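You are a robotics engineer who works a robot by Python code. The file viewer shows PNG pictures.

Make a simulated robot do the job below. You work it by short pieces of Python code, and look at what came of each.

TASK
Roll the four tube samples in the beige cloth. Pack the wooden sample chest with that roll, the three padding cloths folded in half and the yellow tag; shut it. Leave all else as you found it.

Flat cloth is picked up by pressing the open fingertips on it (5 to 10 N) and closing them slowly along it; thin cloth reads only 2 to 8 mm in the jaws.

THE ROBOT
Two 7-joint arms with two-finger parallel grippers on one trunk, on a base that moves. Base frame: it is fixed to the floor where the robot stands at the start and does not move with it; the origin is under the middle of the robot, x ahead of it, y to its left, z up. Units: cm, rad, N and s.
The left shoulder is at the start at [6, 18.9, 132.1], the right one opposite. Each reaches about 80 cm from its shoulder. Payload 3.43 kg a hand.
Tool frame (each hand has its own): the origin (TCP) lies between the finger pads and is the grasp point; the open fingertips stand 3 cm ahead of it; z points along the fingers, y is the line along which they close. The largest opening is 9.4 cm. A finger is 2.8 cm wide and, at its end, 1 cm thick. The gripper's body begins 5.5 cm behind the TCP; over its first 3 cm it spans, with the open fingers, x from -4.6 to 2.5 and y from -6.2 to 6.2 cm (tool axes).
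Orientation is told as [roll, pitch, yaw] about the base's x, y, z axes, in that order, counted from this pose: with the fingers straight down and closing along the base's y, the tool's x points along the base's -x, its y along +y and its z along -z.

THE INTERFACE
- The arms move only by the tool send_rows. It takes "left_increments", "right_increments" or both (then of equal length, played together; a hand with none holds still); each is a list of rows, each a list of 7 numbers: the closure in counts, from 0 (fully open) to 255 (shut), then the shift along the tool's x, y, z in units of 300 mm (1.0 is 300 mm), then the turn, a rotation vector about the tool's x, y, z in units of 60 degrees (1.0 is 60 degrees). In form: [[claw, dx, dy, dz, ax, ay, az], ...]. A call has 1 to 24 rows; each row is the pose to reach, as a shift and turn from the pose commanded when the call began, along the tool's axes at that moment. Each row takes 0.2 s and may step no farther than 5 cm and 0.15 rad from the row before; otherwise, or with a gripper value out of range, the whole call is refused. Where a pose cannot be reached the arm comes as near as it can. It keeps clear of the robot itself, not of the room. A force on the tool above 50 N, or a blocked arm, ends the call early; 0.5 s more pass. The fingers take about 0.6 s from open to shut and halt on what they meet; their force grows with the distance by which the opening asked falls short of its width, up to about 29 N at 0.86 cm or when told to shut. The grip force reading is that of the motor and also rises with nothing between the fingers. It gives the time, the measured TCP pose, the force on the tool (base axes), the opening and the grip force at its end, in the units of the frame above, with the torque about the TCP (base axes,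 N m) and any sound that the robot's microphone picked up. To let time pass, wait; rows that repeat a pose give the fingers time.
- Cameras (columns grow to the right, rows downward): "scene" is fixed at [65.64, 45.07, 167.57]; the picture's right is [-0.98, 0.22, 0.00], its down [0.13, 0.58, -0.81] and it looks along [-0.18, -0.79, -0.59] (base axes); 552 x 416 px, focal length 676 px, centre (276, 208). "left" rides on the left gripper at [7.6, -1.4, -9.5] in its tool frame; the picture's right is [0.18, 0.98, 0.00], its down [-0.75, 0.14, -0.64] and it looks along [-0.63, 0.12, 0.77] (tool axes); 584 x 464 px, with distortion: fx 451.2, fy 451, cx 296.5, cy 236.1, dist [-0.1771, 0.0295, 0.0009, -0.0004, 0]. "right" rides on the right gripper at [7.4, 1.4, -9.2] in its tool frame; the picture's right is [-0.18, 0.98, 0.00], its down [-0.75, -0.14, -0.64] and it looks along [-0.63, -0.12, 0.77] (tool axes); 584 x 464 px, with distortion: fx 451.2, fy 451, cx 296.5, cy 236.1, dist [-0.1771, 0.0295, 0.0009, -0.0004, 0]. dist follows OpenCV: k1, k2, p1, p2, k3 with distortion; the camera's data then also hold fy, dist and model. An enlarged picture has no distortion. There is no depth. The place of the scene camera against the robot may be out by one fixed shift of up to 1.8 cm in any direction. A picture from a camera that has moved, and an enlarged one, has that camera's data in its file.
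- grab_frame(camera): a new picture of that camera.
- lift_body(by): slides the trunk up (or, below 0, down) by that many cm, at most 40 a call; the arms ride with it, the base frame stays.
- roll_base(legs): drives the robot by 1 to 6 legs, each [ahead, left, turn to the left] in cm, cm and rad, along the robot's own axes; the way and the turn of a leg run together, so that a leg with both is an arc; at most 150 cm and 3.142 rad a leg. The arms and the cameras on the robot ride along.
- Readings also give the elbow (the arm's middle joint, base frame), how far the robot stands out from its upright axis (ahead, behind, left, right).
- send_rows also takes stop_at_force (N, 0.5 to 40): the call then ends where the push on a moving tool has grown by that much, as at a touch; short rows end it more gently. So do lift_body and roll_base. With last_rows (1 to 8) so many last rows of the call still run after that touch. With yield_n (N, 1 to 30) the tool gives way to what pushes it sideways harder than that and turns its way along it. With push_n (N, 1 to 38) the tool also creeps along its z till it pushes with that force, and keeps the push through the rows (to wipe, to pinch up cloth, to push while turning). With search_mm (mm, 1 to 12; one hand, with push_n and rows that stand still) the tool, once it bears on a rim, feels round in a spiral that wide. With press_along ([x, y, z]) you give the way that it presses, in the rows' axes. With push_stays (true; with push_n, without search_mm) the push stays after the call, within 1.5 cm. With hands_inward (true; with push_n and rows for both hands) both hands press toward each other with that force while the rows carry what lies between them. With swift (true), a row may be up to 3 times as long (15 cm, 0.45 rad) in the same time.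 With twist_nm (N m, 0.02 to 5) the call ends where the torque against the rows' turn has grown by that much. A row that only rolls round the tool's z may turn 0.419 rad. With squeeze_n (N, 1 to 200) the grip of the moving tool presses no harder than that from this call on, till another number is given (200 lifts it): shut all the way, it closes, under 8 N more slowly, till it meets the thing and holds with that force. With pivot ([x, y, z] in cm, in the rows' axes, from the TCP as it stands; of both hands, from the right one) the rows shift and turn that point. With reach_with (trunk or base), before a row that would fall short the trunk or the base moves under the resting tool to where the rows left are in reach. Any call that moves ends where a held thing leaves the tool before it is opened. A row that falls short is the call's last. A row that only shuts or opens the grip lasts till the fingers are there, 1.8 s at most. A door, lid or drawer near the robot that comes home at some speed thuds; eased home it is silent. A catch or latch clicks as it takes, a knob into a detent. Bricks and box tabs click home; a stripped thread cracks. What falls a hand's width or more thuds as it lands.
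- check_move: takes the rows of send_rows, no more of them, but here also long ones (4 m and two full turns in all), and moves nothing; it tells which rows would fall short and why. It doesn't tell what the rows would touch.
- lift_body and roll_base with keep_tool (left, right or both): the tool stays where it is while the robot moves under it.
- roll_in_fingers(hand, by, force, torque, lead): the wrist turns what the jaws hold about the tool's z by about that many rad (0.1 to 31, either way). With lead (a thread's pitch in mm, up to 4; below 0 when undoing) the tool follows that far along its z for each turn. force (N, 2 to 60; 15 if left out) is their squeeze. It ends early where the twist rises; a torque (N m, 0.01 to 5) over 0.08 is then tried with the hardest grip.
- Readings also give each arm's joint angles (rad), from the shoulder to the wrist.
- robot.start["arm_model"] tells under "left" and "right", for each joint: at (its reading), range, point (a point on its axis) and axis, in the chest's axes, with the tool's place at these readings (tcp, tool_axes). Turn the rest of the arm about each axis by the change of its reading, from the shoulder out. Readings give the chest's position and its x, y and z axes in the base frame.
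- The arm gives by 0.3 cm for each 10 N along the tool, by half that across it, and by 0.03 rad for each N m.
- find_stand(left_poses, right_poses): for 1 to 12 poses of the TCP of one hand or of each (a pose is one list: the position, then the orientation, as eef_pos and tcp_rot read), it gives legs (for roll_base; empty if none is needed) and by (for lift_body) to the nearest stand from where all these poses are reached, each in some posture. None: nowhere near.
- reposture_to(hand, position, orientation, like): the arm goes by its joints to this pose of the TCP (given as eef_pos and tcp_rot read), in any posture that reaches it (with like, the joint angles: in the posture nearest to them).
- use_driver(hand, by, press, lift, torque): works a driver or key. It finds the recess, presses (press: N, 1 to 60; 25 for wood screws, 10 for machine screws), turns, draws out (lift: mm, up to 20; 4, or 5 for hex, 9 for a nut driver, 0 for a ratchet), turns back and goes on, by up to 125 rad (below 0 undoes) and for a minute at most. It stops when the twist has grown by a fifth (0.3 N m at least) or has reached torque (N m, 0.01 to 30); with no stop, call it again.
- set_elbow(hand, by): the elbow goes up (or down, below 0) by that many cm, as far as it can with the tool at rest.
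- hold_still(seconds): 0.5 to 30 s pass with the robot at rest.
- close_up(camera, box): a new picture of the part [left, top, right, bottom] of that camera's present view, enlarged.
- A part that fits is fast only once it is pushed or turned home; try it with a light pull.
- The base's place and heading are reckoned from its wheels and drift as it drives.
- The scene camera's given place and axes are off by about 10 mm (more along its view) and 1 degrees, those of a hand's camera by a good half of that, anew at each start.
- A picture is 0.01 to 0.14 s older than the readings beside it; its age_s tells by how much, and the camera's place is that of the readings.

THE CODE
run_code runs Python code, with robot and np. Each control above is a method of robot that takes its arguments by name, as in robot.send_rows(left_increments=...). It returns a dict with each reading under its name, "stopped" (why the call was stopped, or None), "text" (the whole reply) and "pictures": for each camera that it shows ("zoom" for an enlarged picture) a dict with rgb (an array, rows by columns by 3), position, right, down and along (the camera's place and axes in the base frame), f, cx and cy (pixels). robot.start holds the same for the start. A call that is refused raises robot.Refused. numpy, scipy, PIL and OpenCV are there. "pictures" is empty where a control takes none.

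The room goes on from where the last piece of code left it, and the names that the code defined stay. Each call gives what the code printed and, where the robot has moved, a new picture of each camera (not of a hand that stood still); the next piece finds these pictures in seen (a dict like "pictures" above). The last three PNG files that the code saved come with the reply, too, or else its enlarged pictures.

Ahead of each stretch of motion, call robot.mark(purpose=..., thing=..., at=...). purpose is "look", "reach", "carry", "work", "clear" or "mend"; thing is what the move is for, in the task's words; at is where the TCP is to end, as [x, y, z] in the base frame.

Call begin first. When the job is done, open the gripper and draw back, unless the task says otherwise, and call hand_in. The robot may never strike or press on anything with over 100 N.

Request:
begin()

```text
The code runs in /workdir/runs/start0.
clock: 0.0
left_eef_pos: [34.61, 6.09, 122.87]
left_tcp_rot: [0.0, 0.0, 0.002]
left_contact_force: [0.0, 0.0, 0.0]
left_wrist_torque: [0.0, 0.0, 0.0]
left_finger_gap: 9.38
left_finger_force: 0.1
left_joint angles: [-0.421, 0.187, 0.12, 2.129, 0.0, 0.703, 0.421]
left_elbow: [16.09, 14.39, 161.8]
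right_eef_pos: [33.47, -24.06, 129.21]
right_tcp_rot: [0.0, 0.007, 0.004]
right_contact_force: [0.0, 0.0, 0.0]
right_wrist_torque: [0.0, 0.0, 0.0]
right_finger_gap: 9.38
right_finger_force: 0.2
right_joint angles: [0.183, 0.0, 0.063, 2.168, -0.003, 0.916, -0.185]
right_elbow: [10.41, -19.71, 163.6]
trunk travel left (down, up): [-89.3, 9.7]
robot x, y, heading: [0.23, -0.05, 0.001]
stands out: [40.0, 23.0, 28.0, 30.0]
chest position: [0.11, -0.06, 132.07]
chest axes: [[1.0, 0.0, -0.0008], [0.0, 1.0, 0.0005], [0.0008, -0.0005, 1.0]]
at 0 s; pictures: scene, right, left
```

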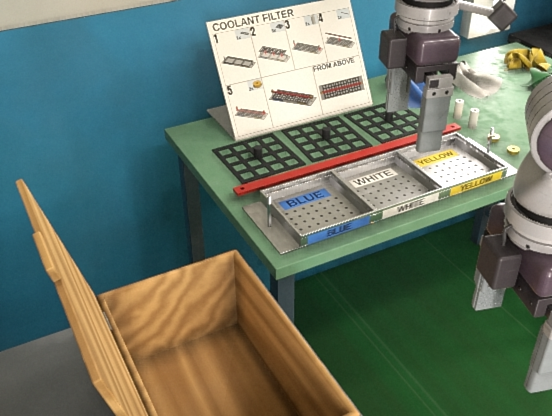

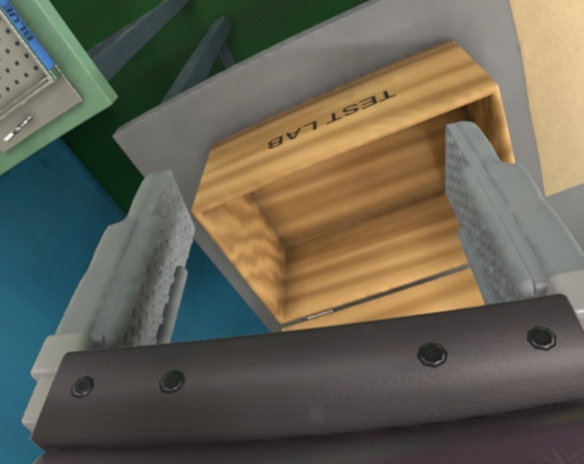

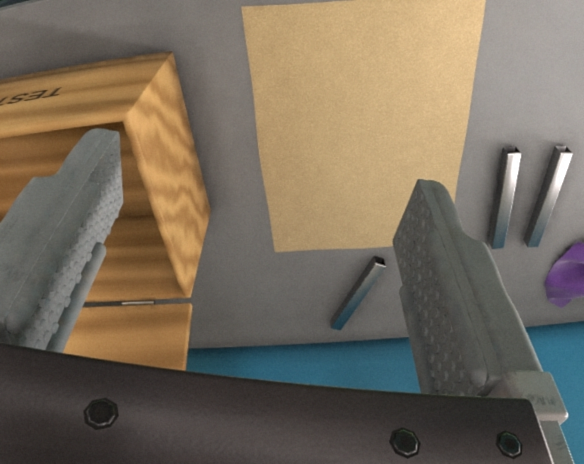

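```python
s=robot.start
print(s.keys())
for k,v in s['pictures'].items():
    print(k,{a:(b if a!='rgb' else b.shape) for a,b in v.items()})
print(s['arm_model'])
print(s['text'])
import os; print(os.getcwd(), os.listdir('.'))
print([m for m in dir(robot) if not m.startswith('_')])
```

```text
dict_keys(['stopped', 'text', 'clock', 'left_eef_pos', 'left_tcp_rot', 'left_contact_force', 'left_wrist_torque', 'left_finger_gap', 'left_finger_force', 'left_joint angles', 'left_elbow', 'right_eef_pos', 'right_tcp_rot', 'right_contact_force', 'right_wrist_torque', 'right_finger_gap', 'right_finger_force', 'right_joint angles', 'right_elbow', 'trunk travel left (down, up)', 'robot x, y, heading', 'stands out', 'chest position', 'chest axes', 'pictures', 'arm_model'])
scene {'position': array([ 65.64,  45.07, 167.57]), 'right': array([-0.9753,  0.2211,  0.    ]), 'down': array([ 0.1307,  0.5765, -0.8066]), 'along': array([-0.1783, -0.7866, -0.5911]), 'f': 676.5, 'cx': 276.0, 'cy': 208.0, 'age_s': 0.052, 'rgb': (416, 552, 3)}
right {'position': array([ 26.05, -22.72, 138.44]), 'right': array([ 0.1815,  0.9834, -0.0021]), 'down': array([ 0.7601, -0.139 ,  0.6347]), 'along': array([ 0.6238, -0.1168, -0.7727]), 'f': 451.2, 'cx': 296.5, 'cy': 236.1, 'fy': 451.0, 'dist': array([-0.1771,  0.0295,  0.0009, -0.0004,  0.    ]), 'model': 'radial', 'age_s': 0.027, 'rgb': (464, 584, 3)}
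left {'position': array([ 27.13,   4.69, 132.31]), 'right': array([-1.846e-01,  9.828e-01,  3.000e-04]), 'down': array([0.7549, 0.1416, 0.6405]), 'along': array([ 0.6294,  0.1185, -0.768 ]), 'f': 451.2, 'cx': 296.5, 'cy': 236.1, 'fy': 451.0, 'dist': array([-0.1771,  0.0295,  0.0009, -0.0004,  0.    ]), 'model': 'radial', 'age_s': 0.041, 'rgb': (464, 584, 3)}
{'left': {'at': [-0.41975, 0.18605, 0.1213, 2.12948, 0.00052, 0.70319, 0.42097], 'range': [[-2.25147, 2.25147], [-0.31416, 2.70526], [-0.45379, 1.65806], [0.03491, 2.56563], [-2.86234, 2.86234], [-2.00713, 0.95993], [-3.00197, 3.00197]], 'point': [[5.9, 18.94, -9.96], [5.89, 18.94, 0.04], [8.56, 17.75, 15.64], [15.95, 14.45, 29.73], [23.49, 11.09, 25.39], [34.38, 6.23, 11.4], [34.4, 6.22, 4.4]], 'axis': [[-0.0008, 0.0005, 1.0], [0.4076, 0.9132, -0.0001], [0.4076, 0.9132, -0.0001], [0.4076, 0.9132, -0.0001], [-0.5923, 0.2644, 0.7611], [0.4072, 0.9133, -0.0004], [-0.0022, 0.0014, 1.0]], 'slides': [False, False, False, False, False, False, False], 'tcp': [34.43, 6.2, -9.1], 'tool_axes': [[-1.0, -0.0016, -0.0022], [-0.0016, 1.0, -0.0014], [0.0022, -0.0014, -1.0]]}, 'right': {'at': [0.18326, 0.0007, 0.06283, 2.16718, -0.00297, 0.91682, -0.18518], 'range': [[-2.25147, 2.25147], [-0.31416, 2.70526], [-0.45379, 1.65806], [0.03491, 2.56563], [-2.86234, 2.86234], [-2.00713, 0.95993], [-3.00197, 3.00197]], 'point': [[5.9, -18.83, -9.95], [5.89, -18.82, 0.05], [5.88, -18.82, 15.93], [10.27, -19.63, 31.56], [19.08, -21.26, 29.0], [33.38, -23.91, 17.74], [33.34, -23.93, 10.74]], 'axis': [[0.0008, -0.0005, -1.0], [0.1823, 0.9833, -0.0003], [0.1823, 0.9833, -0.0003], [0.1823, 0.9833, -0.0003], [0.7773, -0.1443, -0.6123], [0.1804, 0.9836, -0.0027], [-0.0055, -0.0017, -1.0]], 'slides': [False, False, False, False, False, False, False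], 'tcp': [33.27, -23.95, -2.76], 'tool_axes': [[-1.0, -0.0038, 0.0055], [-0.0038, 1.0, -0.0017], [-0.0055, -0.0017, -1.0]]}}
clock: 0.0
left_eef_pos: [34.61, 6.09, 122.87]
left_tcp_rot: [0.0, 0.0, 0.002]
left_contact_force: [0.0, 0.0, 0.0]
left_wrist_torque: [0.0, 0.0, 0.0]
left_finger_gap: 9.38
left_finger_force: 0.1
left_joint angles: [-0.421, 0.187, 0.12, 2.129, 0.0, 0.703, 0.421]
left_elbow: [16.09, 14.39, 161.8]
right_eef_pos: [33.47, -24.06, 129.21]
right_tcp_rot: [0.0, 0.007, 0.004]
right_contact_force: [0.0, 0.0, 0.0]
right_wrist_torque: [0.0, 0.0, 0.0]
right_finger_gap: 9.38
right_finger_force: 0.2
right_joint angles: [0.183, 0.0, 0.063, 2.168, -0.003, 0.916, -0.185]
right_elbow: [10.41, -19.71, 163.6]
trunk travel left (down, up): [-89.3, 9.7]
robot x, y, heading: [0.23, -0.05, 0.001]
stands out: [40.0, 23.0, 28.0, 30.0]
chest position: [0.11, -0.06, 132.07]
chest axes: [[1.0, 0.0, -0.0008], [0.0, 1.0, 0.0005], [0.0008, -0.0005, 1.0]]
/workdir/runs/start0 ['now.json', '.link', '.new', '.mark', '.shown', 'printed.txt', 'pics']
['Refused', 'start']
at 0 s; pictures: none, as the robot has not moved
```

```python
import cv2, json
from PIL import Image
from scipy.spatial.transform import Rotation as Rot
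np.set_printoptions(precision=3,suppress=True,linewidth=160)
R0=np.diag([-1.,1,-1])
def Rof(rpy): return Rot.from_euler('xyz',rpy).as_matrix()@R0
def rpyof(R): return Rot.from_matrix(R@R0.T).as_euler('xyz')
def ray(p,u,v):
    if 'dist' in p and p['dist'] is not None and np.any(p['dist']):
        K=np.array([[p['f'],0,p['cx']],[0,p.get('fy',p['f']),p['cy']],[0,0,1]])
        x,y=cv2.undistortPointsIter(np.array([[[u,v]]],float),K,np.array(p['dist'],float),None,None,(3,50,1e-9))[0,0]
    else:
        x=(u-p['cx'])/p['f']; y=(v-p['cy'])/p.get('fy',p['f'])
    d=x*np.array(p['right'])+y*np.array(p['down'])+np.array(p['along'])
    return np.array(p['position'],float),d/np.linalg.norm(d)
def onz(p,u,v,z):
    o,d=ray(p,u,v); return o+d*(z-o[2])/d[2]
def proj(p,P):
    P=np.atleast_2d(np.array(P,float))-np.array(p['position'])
    c=np.stack([P@np.array(p['right']),P@np.array(p['down']),P@np.array(p['along'])],-1)
    x=c[:,0]/c[:,2];y=c[:,1]/c[:,2]
    if 'dist' in p and p['dist'] is not None:
        k1,k2,p1,p2,k3=p['dist']; r2=x*x+y*y; f=1+k1*r2+k2*r2*r2+k3*r2**3
        x,y=x*f+2*p1*x*y+p2*(r2+2*x*x), y*f+p1*(r2+2*y*y)+2*p2*x*y
    out=np.stack([x*p['f']+p['cx'],y*p.get('fy',p['f'])+p['cy']],-1)
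    out[c[:,2]<=0]=-1e4
    return out
def tri(*obs):
    A=np.zeros((3,3));b=np.zeros(3);rs=[]
    for p,u,v in obs:
        o,d=ray(p,u,v);M=np.eye(3)-np.outer(d,d);A+=M;b+=M@o;rs.append((o,d))
    X=np.linalg.solve(A,b)
    return X,[round(float(np.linalg.norm(np.cross(X-o,d))),2) for o,d in rs]
def save(img,name,s=1):
    im=Image.fromarray(np.asarray(img).astype(np.uint8))
    if s!=1: im=im.resize((int(im.width*s),int(im.height*s)),Image.LANCZOS)
    im.save(name)
def ortho(p,z,xr,yr,ppc=10,grid=5,name=None):
    # top view: up = +x, left = +y
    H=int((xr[1]-xr[0])*ppc);W=int((yr[1]-yr[0])*ppc)
    X,Y=np.meshgrid(xr[1]-(np.arange(H)+.5)/ppc,yr[1]-(np.arange(W)+.5)/ppc,indexing='ij')
    P=np.stack([X.ravel(),Y.ravel(),np.full(X.size,z)],-1)
    uv=proj(p,P)
    Q=P-np.array(p['position']); ca=Q@np.array(p['along'])/np.linalg.norm(Q,axis=1); uv[ca<0.68]=-1e4
    uv=uv.reshape(H,W,2).astype(np.float32)
    im=cv2.remap(np.ascontiguousarray(p['rgb']).astype(np.uint8),uv[...,0],uv[...,1],cv2.INTER_CUBIC)
    if grid:
        ov=im.copy()
        for x in np.arange(np.ceil(xr[0]/grid)*grid,xr[1],grid):
            r=int((xr[1]-x)*ppc);cv2.line(ov,(0,r),(W,r),(0,255,255),1);cv2.putText(im,'%g'%x,(2,r-2),0,.4,(255,255,255),1);cv2.putText(ov,'%g'%x,(2,r-2),0,.4,(255,255,255),1)
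        for y in np.arange(np.ceil(yr[0]/grid)*grid,yr[1],grid):
            c=int((yr[1]-y)*ppc);cv2.line(ov,(c,0),(c,H),(0,255,255),1);cv2.putText(im,'%g'%y,(c+2,12),0,.4,(255,255,255),1);cv2.putText(ov,'%g'%y,(c+2,12),0,.4,(255,255,255),1)
        im=cv2.addWeighted(im,.7,ov,.3,0)
    if name: save(im,name)
    return im
P0=robot.start['pictures']
save(P0['left']['rgb'],'a.png',2);save(P0['right']['rgb'],'b.png',2);save(P0['scene']['rgb'],'c.png',2)
```

```text
at 0 s; pictures: a.png, b.png, c.png
```

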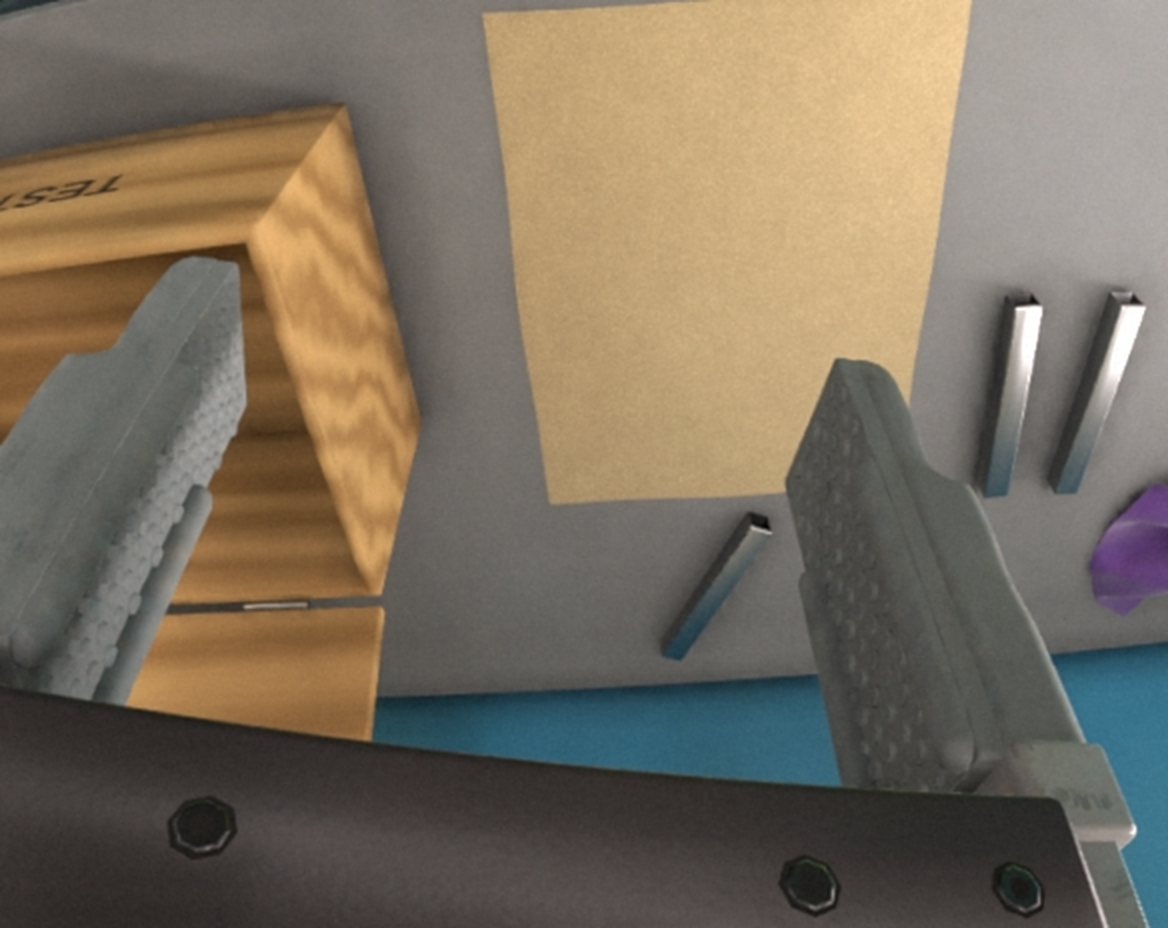

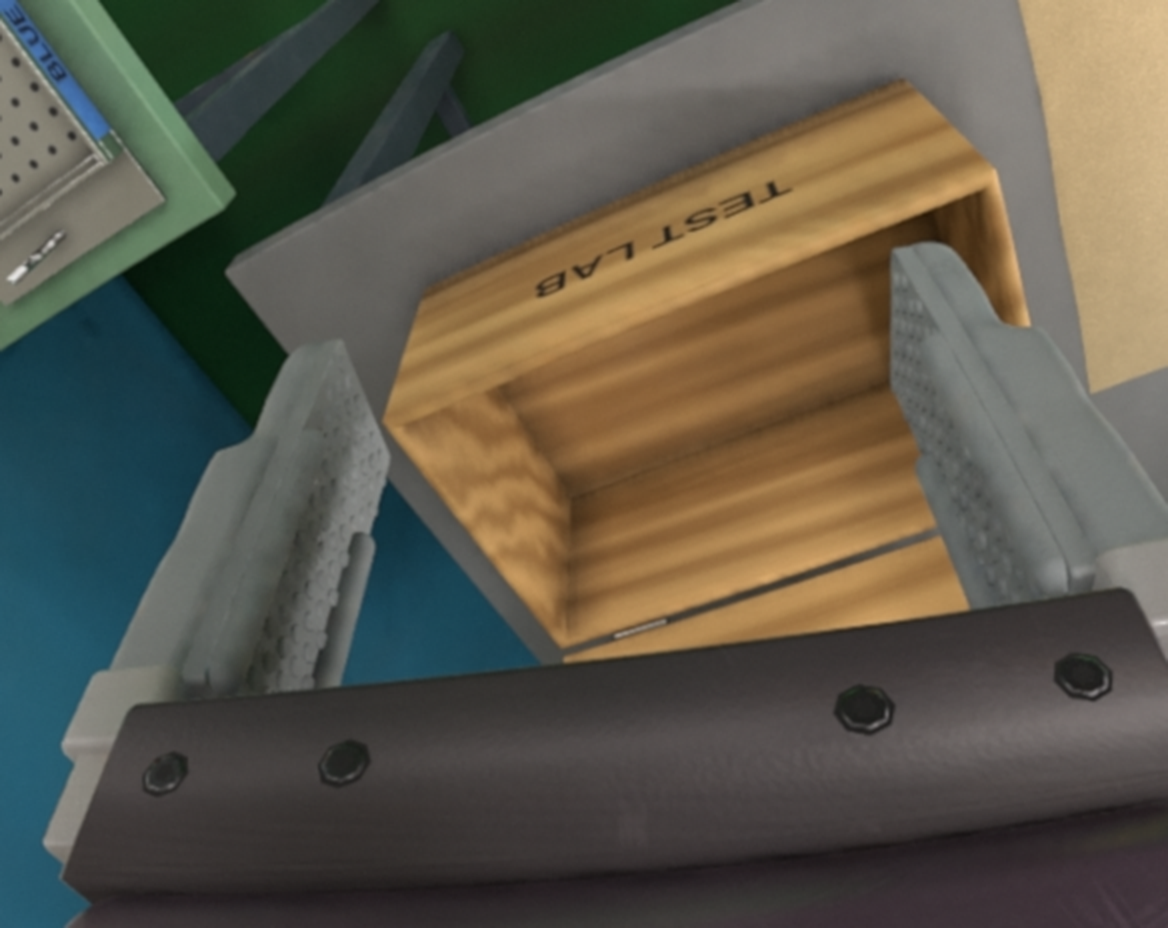

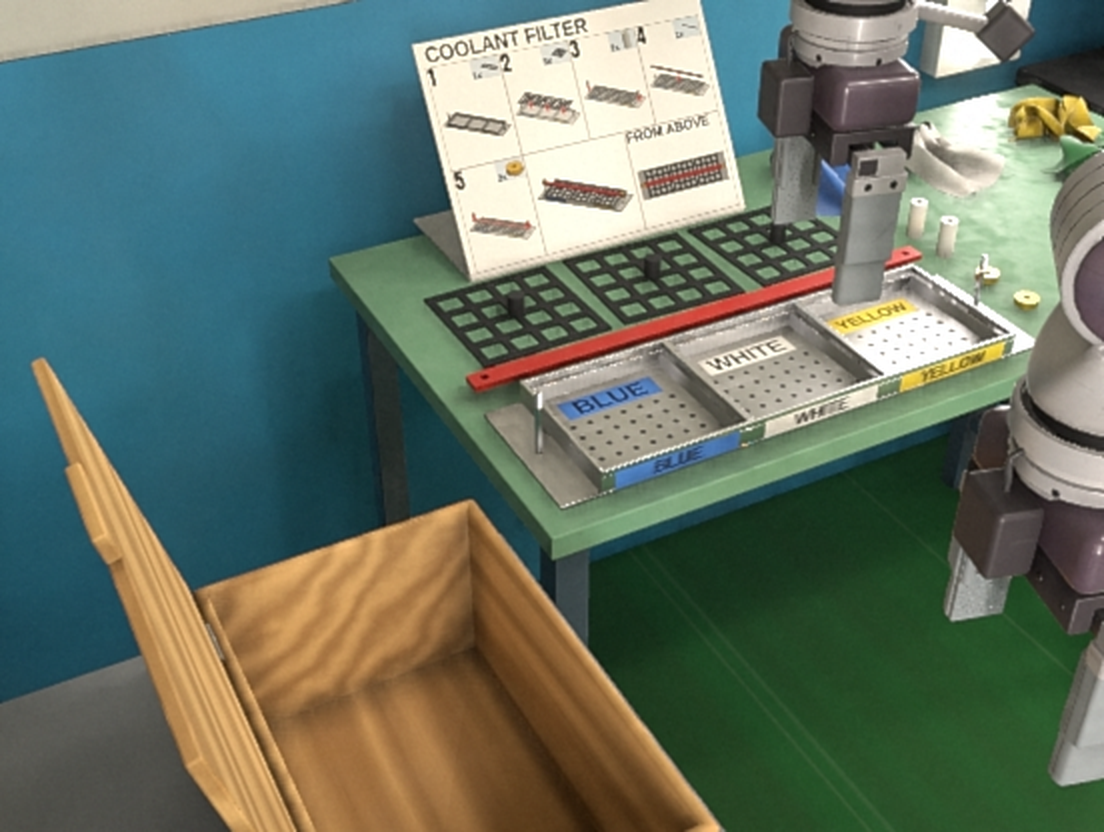

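```python
L,Rr,S=P0['left'],P0['right'],P0['scene']
h=lambda p,u,v:(p,(u+.5)/2-.5,(v+.5)/2-.5)
print('NL top',tri(h(L,250,235),h(Rr,995,172)))
print('NL bot',tri(h(L,345,107),h(Rr,903,82)))
print('cloth FR',tri(h(L,550,505),h(Rr,1090,393)))
print('NR top',tri(h(S,472,502),h(Rr,387,422)))
print('FR top',tri(h(S,197,592),h(Rr,560,647)))
```

```text
NL top (array([44.425, -6.508, 98.127]), [0.57, 0.57])
NL bot (array([44.543, -6.318, 81.397]), [0.28, 0.28])
cloth FR (array([71.66 ,  9.742, 81.592]), [0.58, 0.58])
NR top (array([ 53.462, -39.721,  96.712]), [0.42, 0.42])
FR top (array([ 75.52 , -34.28 ,  96.175]), [0.26, 0.26])
at 0 s; pictures: none, as the robot has not moved
```

```python
a=ortho(L,81.5,(20,115),(-50,70),8,10,'a.png')
b=ortho(Rr,81.5,(20,115),(-70,50),8,10,'b.png')
for n,(u,v) in dict(NR=(484,15),FR=(550,505),NL=(970,0),t1a=(1022,300),t1b=(995,492),t2a=(1125,300),t2b=(1065,490),t3a=(760,522),t3b=(672,655)).items():
    print(n,onz(*h(L,u,v),81.5))
```

```text
NR [38.508  0.896 81.5  ]
FR [72.503  9.885 81.5  ]
NL [32.065 26.469 81.5  ]
t1a [48.927 37.606 81.5  ]
t1b [64.928 43.498 81.5  ]
t2a [47.184 45.011 81.5  ]
t2b [63.652 49.294 81.5  ]
t3a [71.276 26.107 81.5  ]
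t3b [88.267 23.308 81.5  ]
at 0 s; pictures: a.png, b.png
```

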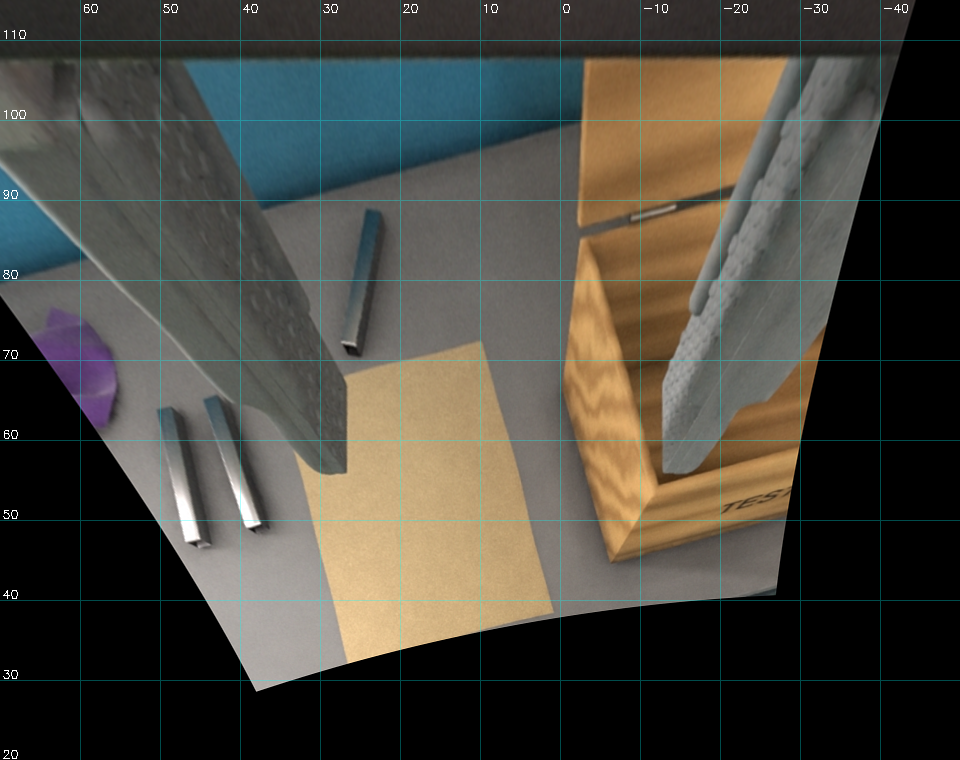

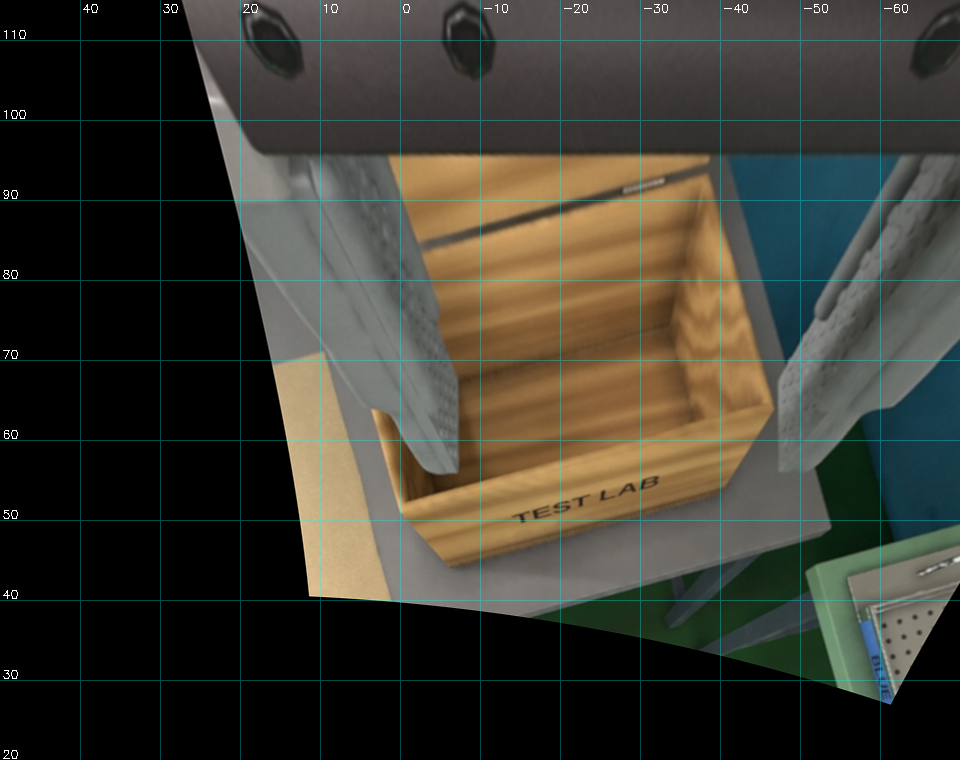

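```python
from scipy.spatial.transform import Slerp
from scipy.ndimage import gaussian_filter1d
ST={'r':robot.start}
CL={'left':0,'right':0}
def upd(r):
    if 'left_eef_pos' in r or 'right_eef_pos' in r:
        d=dict(ST['r']); d.update(r); ST['r']=d
    return r
def pose(hd):
    r=ST['r']; return np.array(r[hd+'_eef_pos'],float),Rof(r[hd+'_tcp_rot'])
def brief(r,hands=('left','right')):
    print('t',r.get('clock'),'stopped:',r.get('stopped'))
    for hd in hands:
        if hd+'_eef_pos' in r: print(' ',hd,r[hd+'_eef_pos'],r[hd+'_tcp_rot'],'F',r[hd+'_contact_force'],'gap',r[hd+'_finger_gap'],'g',r[hd+'_finger_force'],'q',r[hd+'_joint angles'])
    ex=[l for l in r['text'].split('\n') if not l.startswith(('left_','right_','clock','chest','stands','trunk','robot x'))]
    if ex: print('  ',ex)
def claw(gap): return float(np.clip(255*(1-gap/9.4),0,255))
def dense(p0,Rs,c0,wps,blend=3.0,step=4.2,ang=0.125):
    # wps: list of (pos,R,claw); returns densely sampled smooth path and its cost (in rows)
    Ps=[p0];Rl=[Rs];Cs=[c0]
    for w in wps:
        Ps.append(np.array(w[0],float) if w[0] is not None else Ps[-1]);Rl.append(w[1] if len(w)>1 and w[1] is not None else Rl[-1]);Cs.append(w[2] if len(w)>2 and w[2] is not None else Cs[-1])
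    cost=[0]
    for i in range(1,len(Ps)):
        cost.append(cost[-1]+max(np.linalg.norm(Ps[i]-Ps[i-1])/step,Rot.from_matrix(Rl[i-1].T@Rl[i]).magnitude()/ang,1e-3))
    cost=np.array(cost);t=np.linspace(0,cost[-1],600)
    P=np.stack([np.interp(t,cost,np.array(Ps)[:,k]) for k in range(3)],1)
    Q=Slerp(cost,Rot.from_matrix(np.array(Rl)))(np.clip(t,0,cost[-1])).as_quat()
    for i in range(1,len(Q)):
        if Q[i]@Q[i-1]<0:Q[i]*=-1
    C=np.interp(t,cost,Cs)
    if blend>0 and len(wps)>1:
        sg=min(blend/step/2/(t[1]-t[0]),100);n=int(4*sg)+1;n=min(n,598)
        def sm(A):
            E=np.concatenate([2*A[0]-A[n:0:-1],A,2*A[-1]-A[-2:-n-2:-1]]);return gaussian_filter1d(E,sg,axis=0,mode='nearest')[n:-n]
        P=sm(P);Q=sm(Q)
    return P,Q/np.linalg.norm(Q,axis=1)[:,None],C,cost[-1]
def prof(n,ease=True):
    if not ease or n<3: return np.arange(1,n+1)/n
    v=np.ones(n);v[0]=.5;v[-1]=.4
    if n>6: v[1]=.85;v[-2]=.75
    return np.cumsum(v)/v.sum()
def nrows(cost,ease=True):
    n=1
    while np.max(np.diff(np.r_[0,prof(n,ease)]))*cost>1.0: n+=1
    return n
def torows(p0,Rs,seq):
    return [[float(c)]+list(map(float,Rs.T@(p-p0)/30))+list(map(float,Rot.from_matrix(Rs.T@R).as_rotvec()/(np.pi/3))) for p,R,c in seq]
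def plan(left=None,right=None,blend=3.0,step=4.2,ang=0.125,n=None,ease=True,start={}):
    D={}
    for hd,w in (('left',left),('right',right)):
        if w is not None:
            p0,Rs=start.get(hd,pose(hd));D[hd]=(p0,Rs,dense(p0,Rs,CL[hd],w,blend,step,ang))
    N=max(nrows(d[2][3],ease) for d in D.values())
    if n: N=max(N,n)
    idx=np.round(prof(N,ease)*599).astype(int)
    return {hd:(p0,Rs,[(P[i],Rot.from_quat(Q[i]).as_matrix(),C[i]) for i in idx]) for hd,(p0,Rs,(P,Q,C,_)) in D.items()}
CMD={}
def play(pl,hold=0,quiet=False,**kw):
    pl={hd:(a,b,s+[s[-1]]*hold) for hd,(a,b,s) in pl.items()}
    N=len(next(iter(pl.values()))[2]);k=int(np.ceil(N/24));cuts=np.round(np.linspace(0,N,k+1)).astype(int)
    for a,b in zip(cuts[:-1],cuts[1:]):
        args={}
        for hd,(p0,Rs,seq) in pl.items():
            if a>0:p0,Rs=seq[a-1][:2]
            args[hd+'_increments']=torows(p0,Rs,seq[a:b])
        r=upd(robot.send_rows(**args,**kw))
        for hd,(p0,Rs,seq) in pl.items(): CL[hd]=seq[b-1][2];CMD[hd]=seq[b-1][:2]
        if r['stopped']:break
    if not quiet: brief(r,tuple(pl))
    return r
def go(left=None,right=None,blend=3.0,step=4.2,ang=0.125,n=None,ease=True,start={},**kw):
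    return play(plan(left,right,blend,step,ang,n,ease,start),**kw)
def chk(left=None,right=None,**kw):
    pl=plan(left,right,**kw);args={}
    for hd,(p0,Rs,seq) in pl.items():
        if len(seq)>24: seq=[seq[i] for i in np.round(np.linspace(0,len(seq)-1,24)).astype(int)]
        args[hd+'_increments']=torows(p0,Rs,seq)
    r=robot.check_move(**args);print(len(seq),r['text'])
def Ry(yaw,pitch=0,roll=0): return Rof([roll,pitch,yaw])
chk(left=[([34,42,130],Ry(0.7),0)])
```

```text
11 left hand would fall short: row 10, 11 (row 10: joint 6 at its end (1 is at the shoulder); short by 1.1 cm and 0.017 rad; the last pose is in reach with the trunk moved by 5.0 cm; with reach_with the robot looks for a place from which the rows are in reach)
at 0 s; pictures: scene
```

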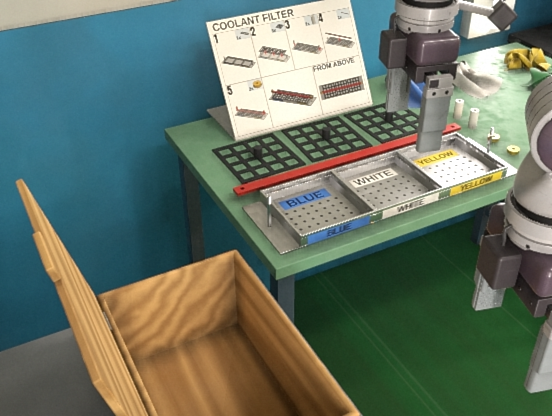

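```python
robot.mark(purpose='look',thing='tube samples, padding cloths and yellow tag',at=[30,42,126])
r=go(left=[([30,42,126],Ry(0.6),0)])
```

```text
t 3.3 stopped: None
  left [29.95, 42.11, 126.03] [-0.004, -0.004, 0.599] F [-0.1, 0.2, -0.1] gap 9.38 g 0.1 q [0.773, 0.183, 0.099, 2.014, 0.007, 0.841, -0.178]
   ["left joints allow a turn about the tool's z of: [2.793, -3.142]"]
at 3 s; pictures: scene, left
```

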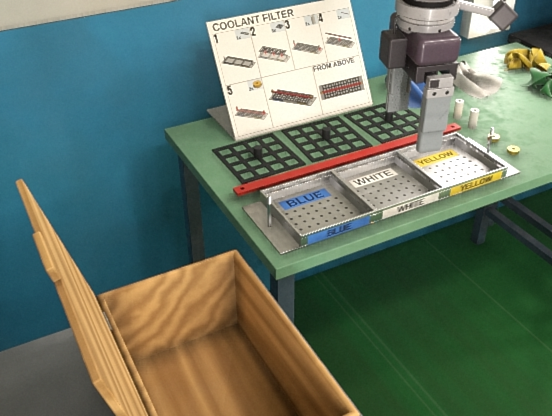

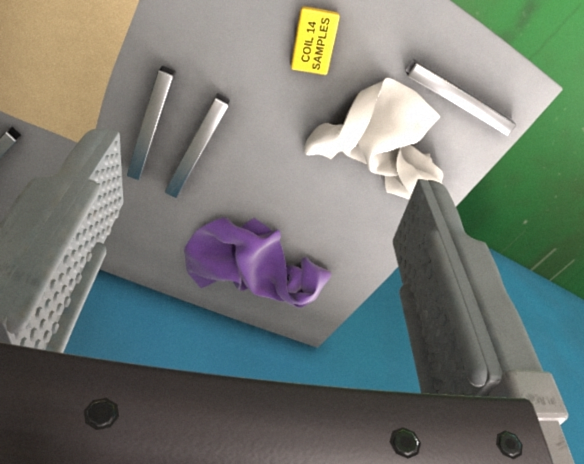

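```python
L1=seen['left']
ortho(L1,81.5,(5,100),(0,110),9,10,'a.png')
save(L1['rgb'],'b.png',2)
z=robot.close_up(camera='scene',box=[430,30,552,170]); save(z['pictures']['zoom']['rgb'],'c.png',1.5)
```

```text
at 3 s; pictures: a.png, b.png, c.png
```

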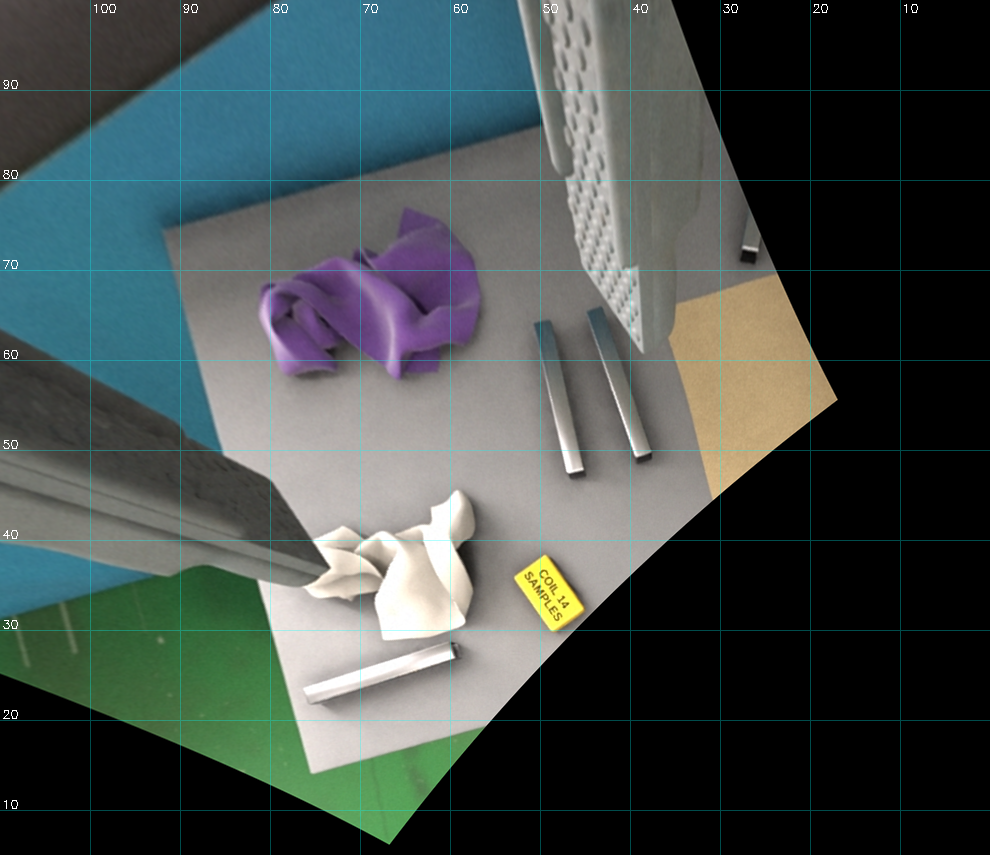

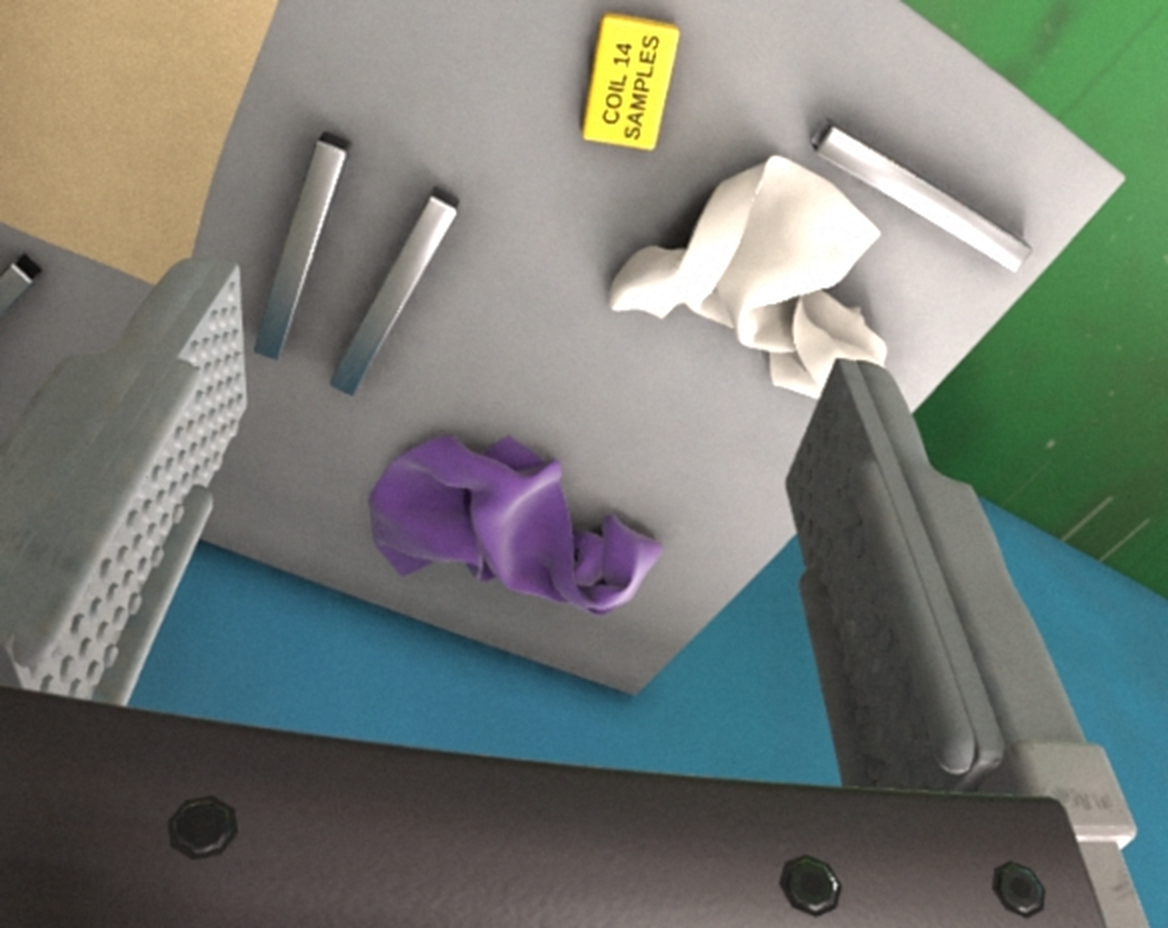

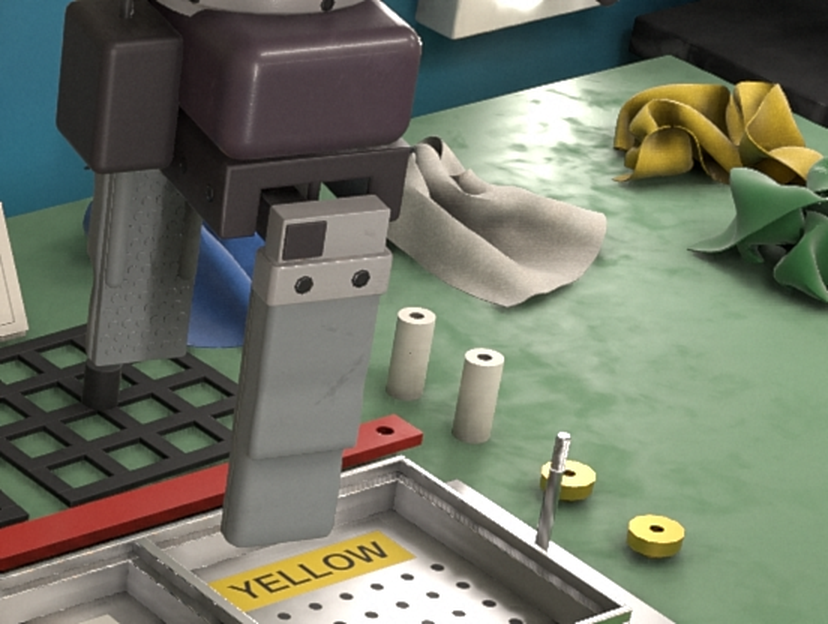

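```python
from scipy.optimize import least_squares
AM=robot.start['arm_model']
def fk(hd,q,full=False):
    m=AM[hd];T=np.eye(4);pts=[]
    for i in range(7):
        a=np.array(m['axis'][i]);p=np.array(m['point'][i]);pts.append(T[:3,:3]@p+T[:3,3])
        Ri=Rot.from_rotvec(a/np.linalg.norm(a)*(q[i]-m['at'][i])).as_matrix();Ti=np.eye(4);Ti[:3,:3]=Ri;Ti[:3,3]=p-Ri@p;T=T@Ti
    P=T[:3,:3]@np.array(m['tcp'])+T[:3,3];R=T[:3,:3]@np.array(m['tool_axes']).T
    return (P,R,np.array(pts)) if full else (P,R)
def chest():
    r=ST['r'];return np.array(r['chest position']),np.array(r['chest axes']).T
def ik(hd,p,R,q0=None,ch=None):
    c,A=ch if ch is not None else chest();pl=A.T@(np.array(p)-c);Rl=A.T@R
    q0=np.array(q0 if q0 is not None else ST['r'][hd+'_joint angles']);rg=np.array(AM[hd]['range'])
    def f(q):
        P,Q=fk(hd,q);return np.r_[P-pl,20*Rot.from_matrix(Q.T@Rl).as_rotvec(),0.02*(q-q0)]
    s=least_squares(f,np.clip(q0,rg[:,0]+.03,rg[:,1]-.03),bounds=(rg[:,0]+.02,rg[:,1]-.02),max_nfev=60)
    return s.x,float(np.linalg.norm(s.fun[:6]))
P,R=fk('left',ST['r']['left_joint angles']);c,A=chest();print(A@P+c,rpyof(A@R))
TH=0.263
CT,SN=np.cos(TH),np.sin(TH)
RT=Rot.from_euler('z',TH).as_matrix()
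def W(u,v,z): return RT@np.array([u,v,z],float)
def Tf(p): return RT.T@np.array(p,float)
def RW(yaw=0,pitch=0,roll=0): return RT@Rof([roll,pitch,yaw])
def tpic(p):
    q=dict(p)
    for k in ('position','right','down','along'): q[k]=RT.T@np.array(p[k],float)
    return q
for zc in (132,125,120,115):
  for pit in (0,-.3,-.6):
    out=[]
    for d in (25,30,40,50,55,60,65,70,75,80):
        q,e=ik('left',[d,19,84.5],Rof([0,pit,0]),ch=(np.array([0,0,zc]),np.eye(3)));out.append('%d:%.1f'%(d,e))
    print(zc,pit,out)
print(Rof([0,-.3,0])[:,2])
print(ST['r']['text'])
```

```text
[ 29.898  42.178 126.119] [-0.005 -0.005  0.6  ]
132 0 ['25:0.0', '30:0.0', '40:0.0', '50:0.0', '55:0.0', '60:0.8', '65:4.2', '70:7.7', '75:11.3', '80:15.0']
132 -0.3 ['25:0.0', '30:0.0', '40:0.0', '50:0.0', '55:0.0', '60:0.0', '65:0.5', '70:4.1', '75:7.9', '80:11.9']
132 -0.6 ['25:0.0', '30:0.0', '40:0.0', '50:0.0', '55:0.0', '60:0.0', '65:0.0', '70:1.3', '75:5.3', '80:9.5']
125 0 ['25:0.0', '30:0.0', '40:0.0', '50:0.0', '55:0.0', '60:0.0', '65:2.3', '70:5.7', '75:9.3', '80:13.0']
125 -0.3 ['25:0.0', '30:0.0', '40:0.0', '50:0.0', '55:0.0', '60:0.0', '65:0.0', '70:1.8', '75:5.6', '80:9.5']
125 -0.6 ['25:0.0', '30:0.0', '40:0.0', '50:0.0', '55:0.0', '60:0.0', '65:0.0', '70:0.0', '75:2.5', '80:6.6']
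120 0 ['25:0.0', '30:0.0', '40:0.0', '50:0.0', '55:0.0', '60:0.0', '65:1.7', '70:4.8', '75:8.2', '80:11.9']
120 -0.3 ['25:0.0', '30:0.0', '40:0.0', '50:0.0', '55:0.0', '60:0.0', '65:0.0', '70:0.6', '75:4.4', '80:8.2']
120 -0.6 ['25:0.0', '30:0.0', '40:0.0', '50:0.0', '55:0.0', '60:0.0', '65:0.0', '70:0.0', '75:0.9', '80:5.1']
115 0 ['25:0.0', '30:0.0', '40:0.0', '50:0.0', '55:0.0', '60:0.0', '65:1.6', '70:4.4', '75:7.5', '80:11.1']
115 -0.3 ['25:0.0', '30:0.0', '40:0.0', '50:0.0', '55:0.0', '60:0.0', '65:0.0', '70:0.0', '75:3.5', '80:7.3']
115 -0.6 ['25:0.0', '30:0.0', '40:0.0', '50:0.0', '55:0.0', '60:0.0', '65:0.0', '70:0.0', '75:0.0', '80:3.9']
[ 0.296  0.    -0.955]
clock: 3.3
left_eef_pos: [29.95, 42.11, 126.03]
left_tcp_rot: [-0.004, -0.004, 0.599]
left_contact_force: [-0.1, 0.2, -0.1]
left_wrist_torque: [-0.03, -0.01, -0.01]
left_finger_gap: 9.38
left_finger_force: 0.1
left_joint angles: [0.773, 0.183, 0.099, 2.014, 0.007, 0.841, -0.178]
left_elbow: [13.6, 26.3, 161.99]
right_eef_pos: [33.47, -23.98, 129.23]
right_tcp_rot: [-0.002, 0.009, 0.004]
right_contact_force: [0.0, 0.0, 0.0]
right_wrist_torque: [0.0, 0.0, 0.0]
right_finger_gap: 9.38
right_finger_force: 0.1
right_joint angles: [0.185, 0.002, 0.063, 2.166, -0.003, 0.918, -0.187]
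right_elbow: [10.41, -19.71, 163.6]
left joints allow a turn about the tool's z of: [2.793, -3.142]
trunk travel left (down, up): [-89.3, 9.7]
robot x, y, heading: [0.23, -0.05, 0.001]
stands out: [38.0, 23.0, 48.0, 30.0]
chest position: [0.11, 0.08, 132.06]
chest axes: [[1.0, 0.0, -0.0007], [0.0, 1.0, -0.0005], [0.0007, 0.0005, 1.0]]
at 3 s; pictures: none, as the robot has not moved
```

```python
def base(): return np.array(ST['r']['robot x, y, heading'],float)
def leg_to(u,v,head=TH):
    b=base();t=W(u,v,0)[:2]-b[:2];c,s=np.cos(b[2]),np.sin(b[2]);d=np.array([c*t[0]+s*t[1],-s*t[0]+c*t[1]]);th=head-b[2]
    if abs(th)>1e-3:
        V=np.array([[np.sin(th),-(1-np.cos(th))],[1-np.cos(th),np.sin(th)]])/th;d=np.linalg.solve(V,d)
    return [float(d[0]),float(d[1]),float(th)]
def mark(p,t,at): robot.mark(purpose=p,thing=t,at=[round(float(x),1) for x in at])
lg=leg_to(5,10);print(lg)
mark('reach','tube samples',W(35,52,126))
r=upd(robot.roll_base(legs=[lg]));brief(r);print(base(),Tf([*base()[:2],0]),r['stands out'])
```

```text
[3.4393126966088787, 10.677796863527055, 0.262]
t 5.2 stopped: None
  left [19.43, 59.69, 126.03] [-0.005, -0.002, 0.871] F [-0.5, 0.0, -0.2] gap 9.38 g 0.0 q [0.773, 0.183, 0.099, 2.014, 0.007, 0.841, -0.18]
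  right [40.55, -3.04, 129.26] [-0.002, 0.009, 0.274] F [-0.1, -0.3, 0.0] gap 9.38 g 0.1 q [0.183, 0.002, 0.063, 2.166, -0.003, 0.92, -0.185]
[ 1.67  10.57   0.269] [4.361 9.772 0.   ] [38.0, 26.0, 48.0, 30.0]
at 5 s; pictures: scene, right, left
```

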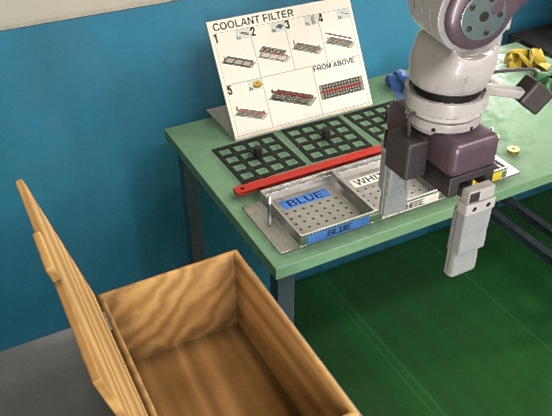

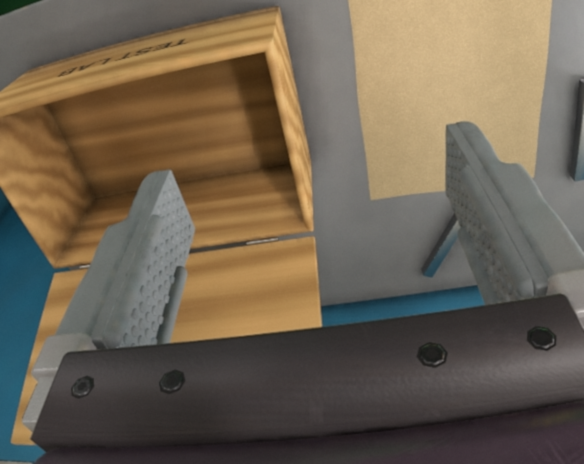

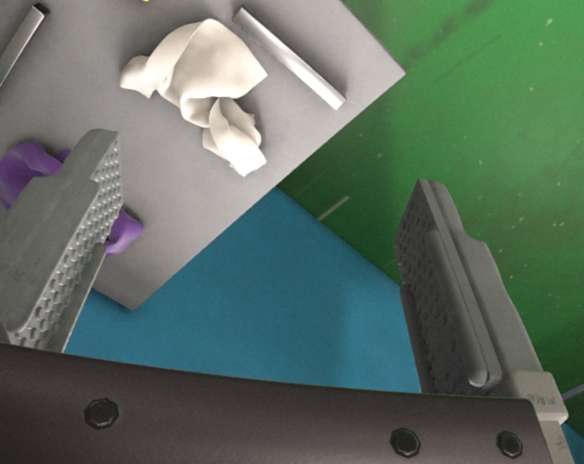

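```python
L2=seen['left'];R2=seen['right']
mark('reach','tube sample',W(44,22,110))
r=go(left=[(W(44,22,110),RW(0.0),0)])
```

```text
t 8.4 stopped: None
  left [36.84, 32.55, 109.88] [-0.002, 0.0, 0.262] F [-0.3, 0.1, 0.0] gap 9.38 g 0.0 q [-0.218, 0.476, 0.34, 1.96, 0.003, 0.361, 0.206]
   ["left joints allow a turn about the tool's z of: [3.142, -2.793]"]
at 8 s; pictures: scene, left
```

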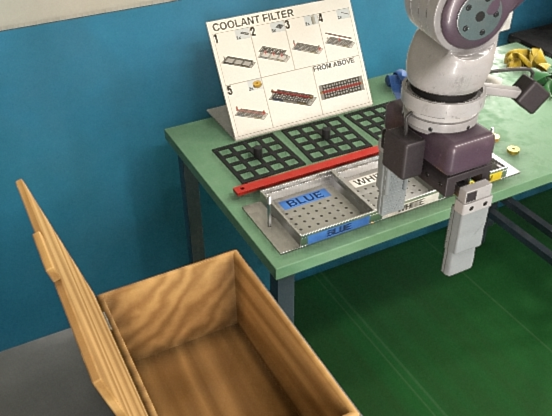

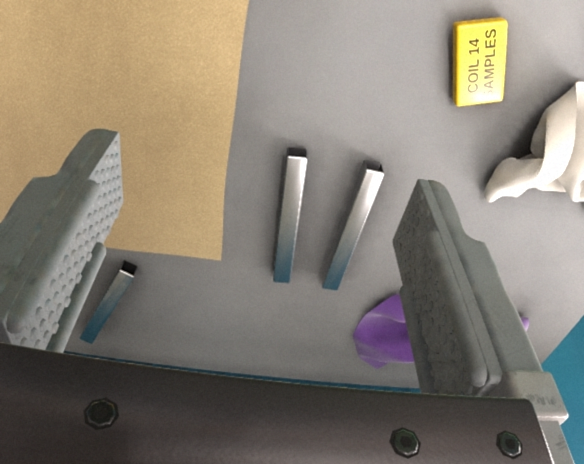

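```python
L3=seen['left']
X,e=tri(h(S,552,545),h(Rr,236,192));print('green corner',X,e,Tf(X))
zg=X[2]
for n,(u,v) in dict(green=(545,78),yellow=(527,64),grey=(478,85),blue=(412,95),farL=(165,130),farR=(528,42)).items(): print(n,Tf(onz(S,u,v,zg)))
z=robot.close_up(camera='scene',box=[490,30,552,100]); save(z['pictures']['zoom']['rgb'],'a.png',1.5)
z=robot.close_up(camera='left',box=[340,270,440,380]); save(z['pictures']['zoom']['rgb'],'b.png',1.5)
chk(right=[(W(22,-30,124),RW(-2.0,-0.3),0)])
```

```text
green corner [ 43.926 -51.416  79.69 ] [0.14, 0.14] [ 29.048 -61.068  79.69 ]
green [ -82.352 -100.081   79.69 ]
yellow [ -84.886 -109.988   79.69 ]
grey [ -61.513 -105.782   79.69 ]
blue [ -40.546 -109.613   79.69 ]
farL [  28.627 -123.529   79.69 ]
farR [ -97.858 -122.735   79.69 ]
18 every row is in reach
at 8 s; pictures: scene, a.png, b.png
```

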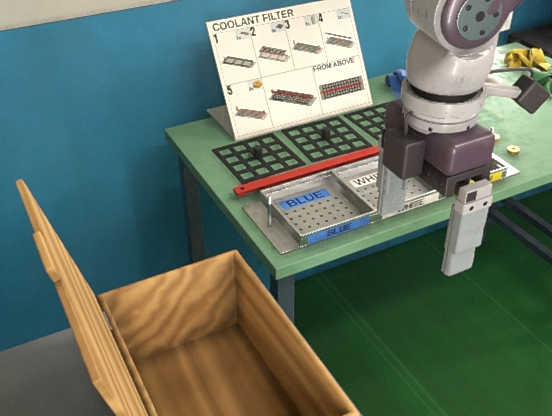

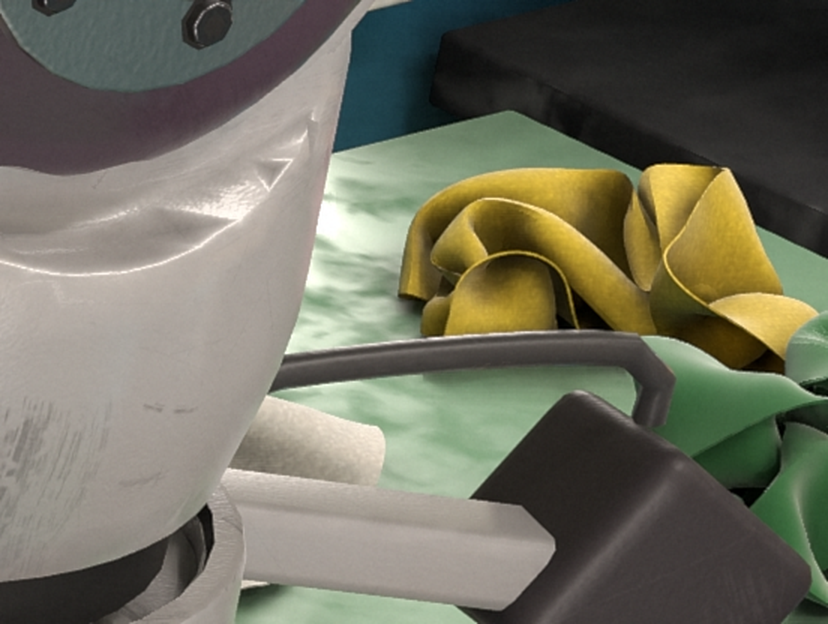

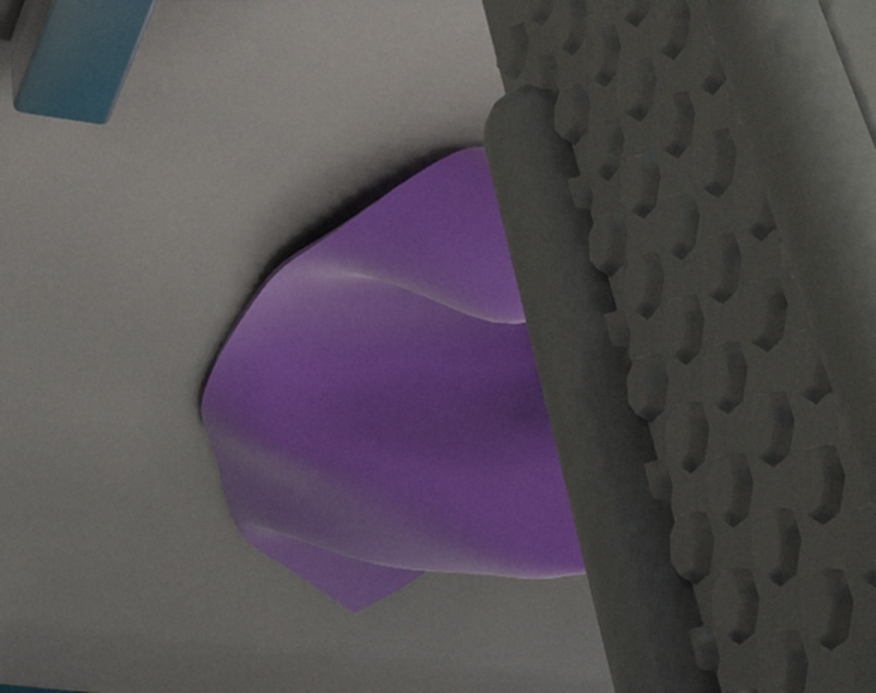

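```python
tg=(W(18,-36,128),RW(-2.35,-0.6),0)
chk(right=[tg])
mark('look','padding cloths',tg[0])
r=go(right=[tg])
R3=seen['right'] if False else None
```

```text
21 every row is in reach
t 13.7 stopped: None
  right [26.56, -30.06, 128.14] [0.0, -0.599, -2.087] F [1.5, -0.2, -0.3] gap 9.38 g 0.0 q [0.909, -0.098, 0.215, 2.309, -0.852, 0.838, 2.075]
   ["right joints allow a turn about the tool's z of: [0.873, -5.061]"]
at 14 s; pictures: scene, right
```

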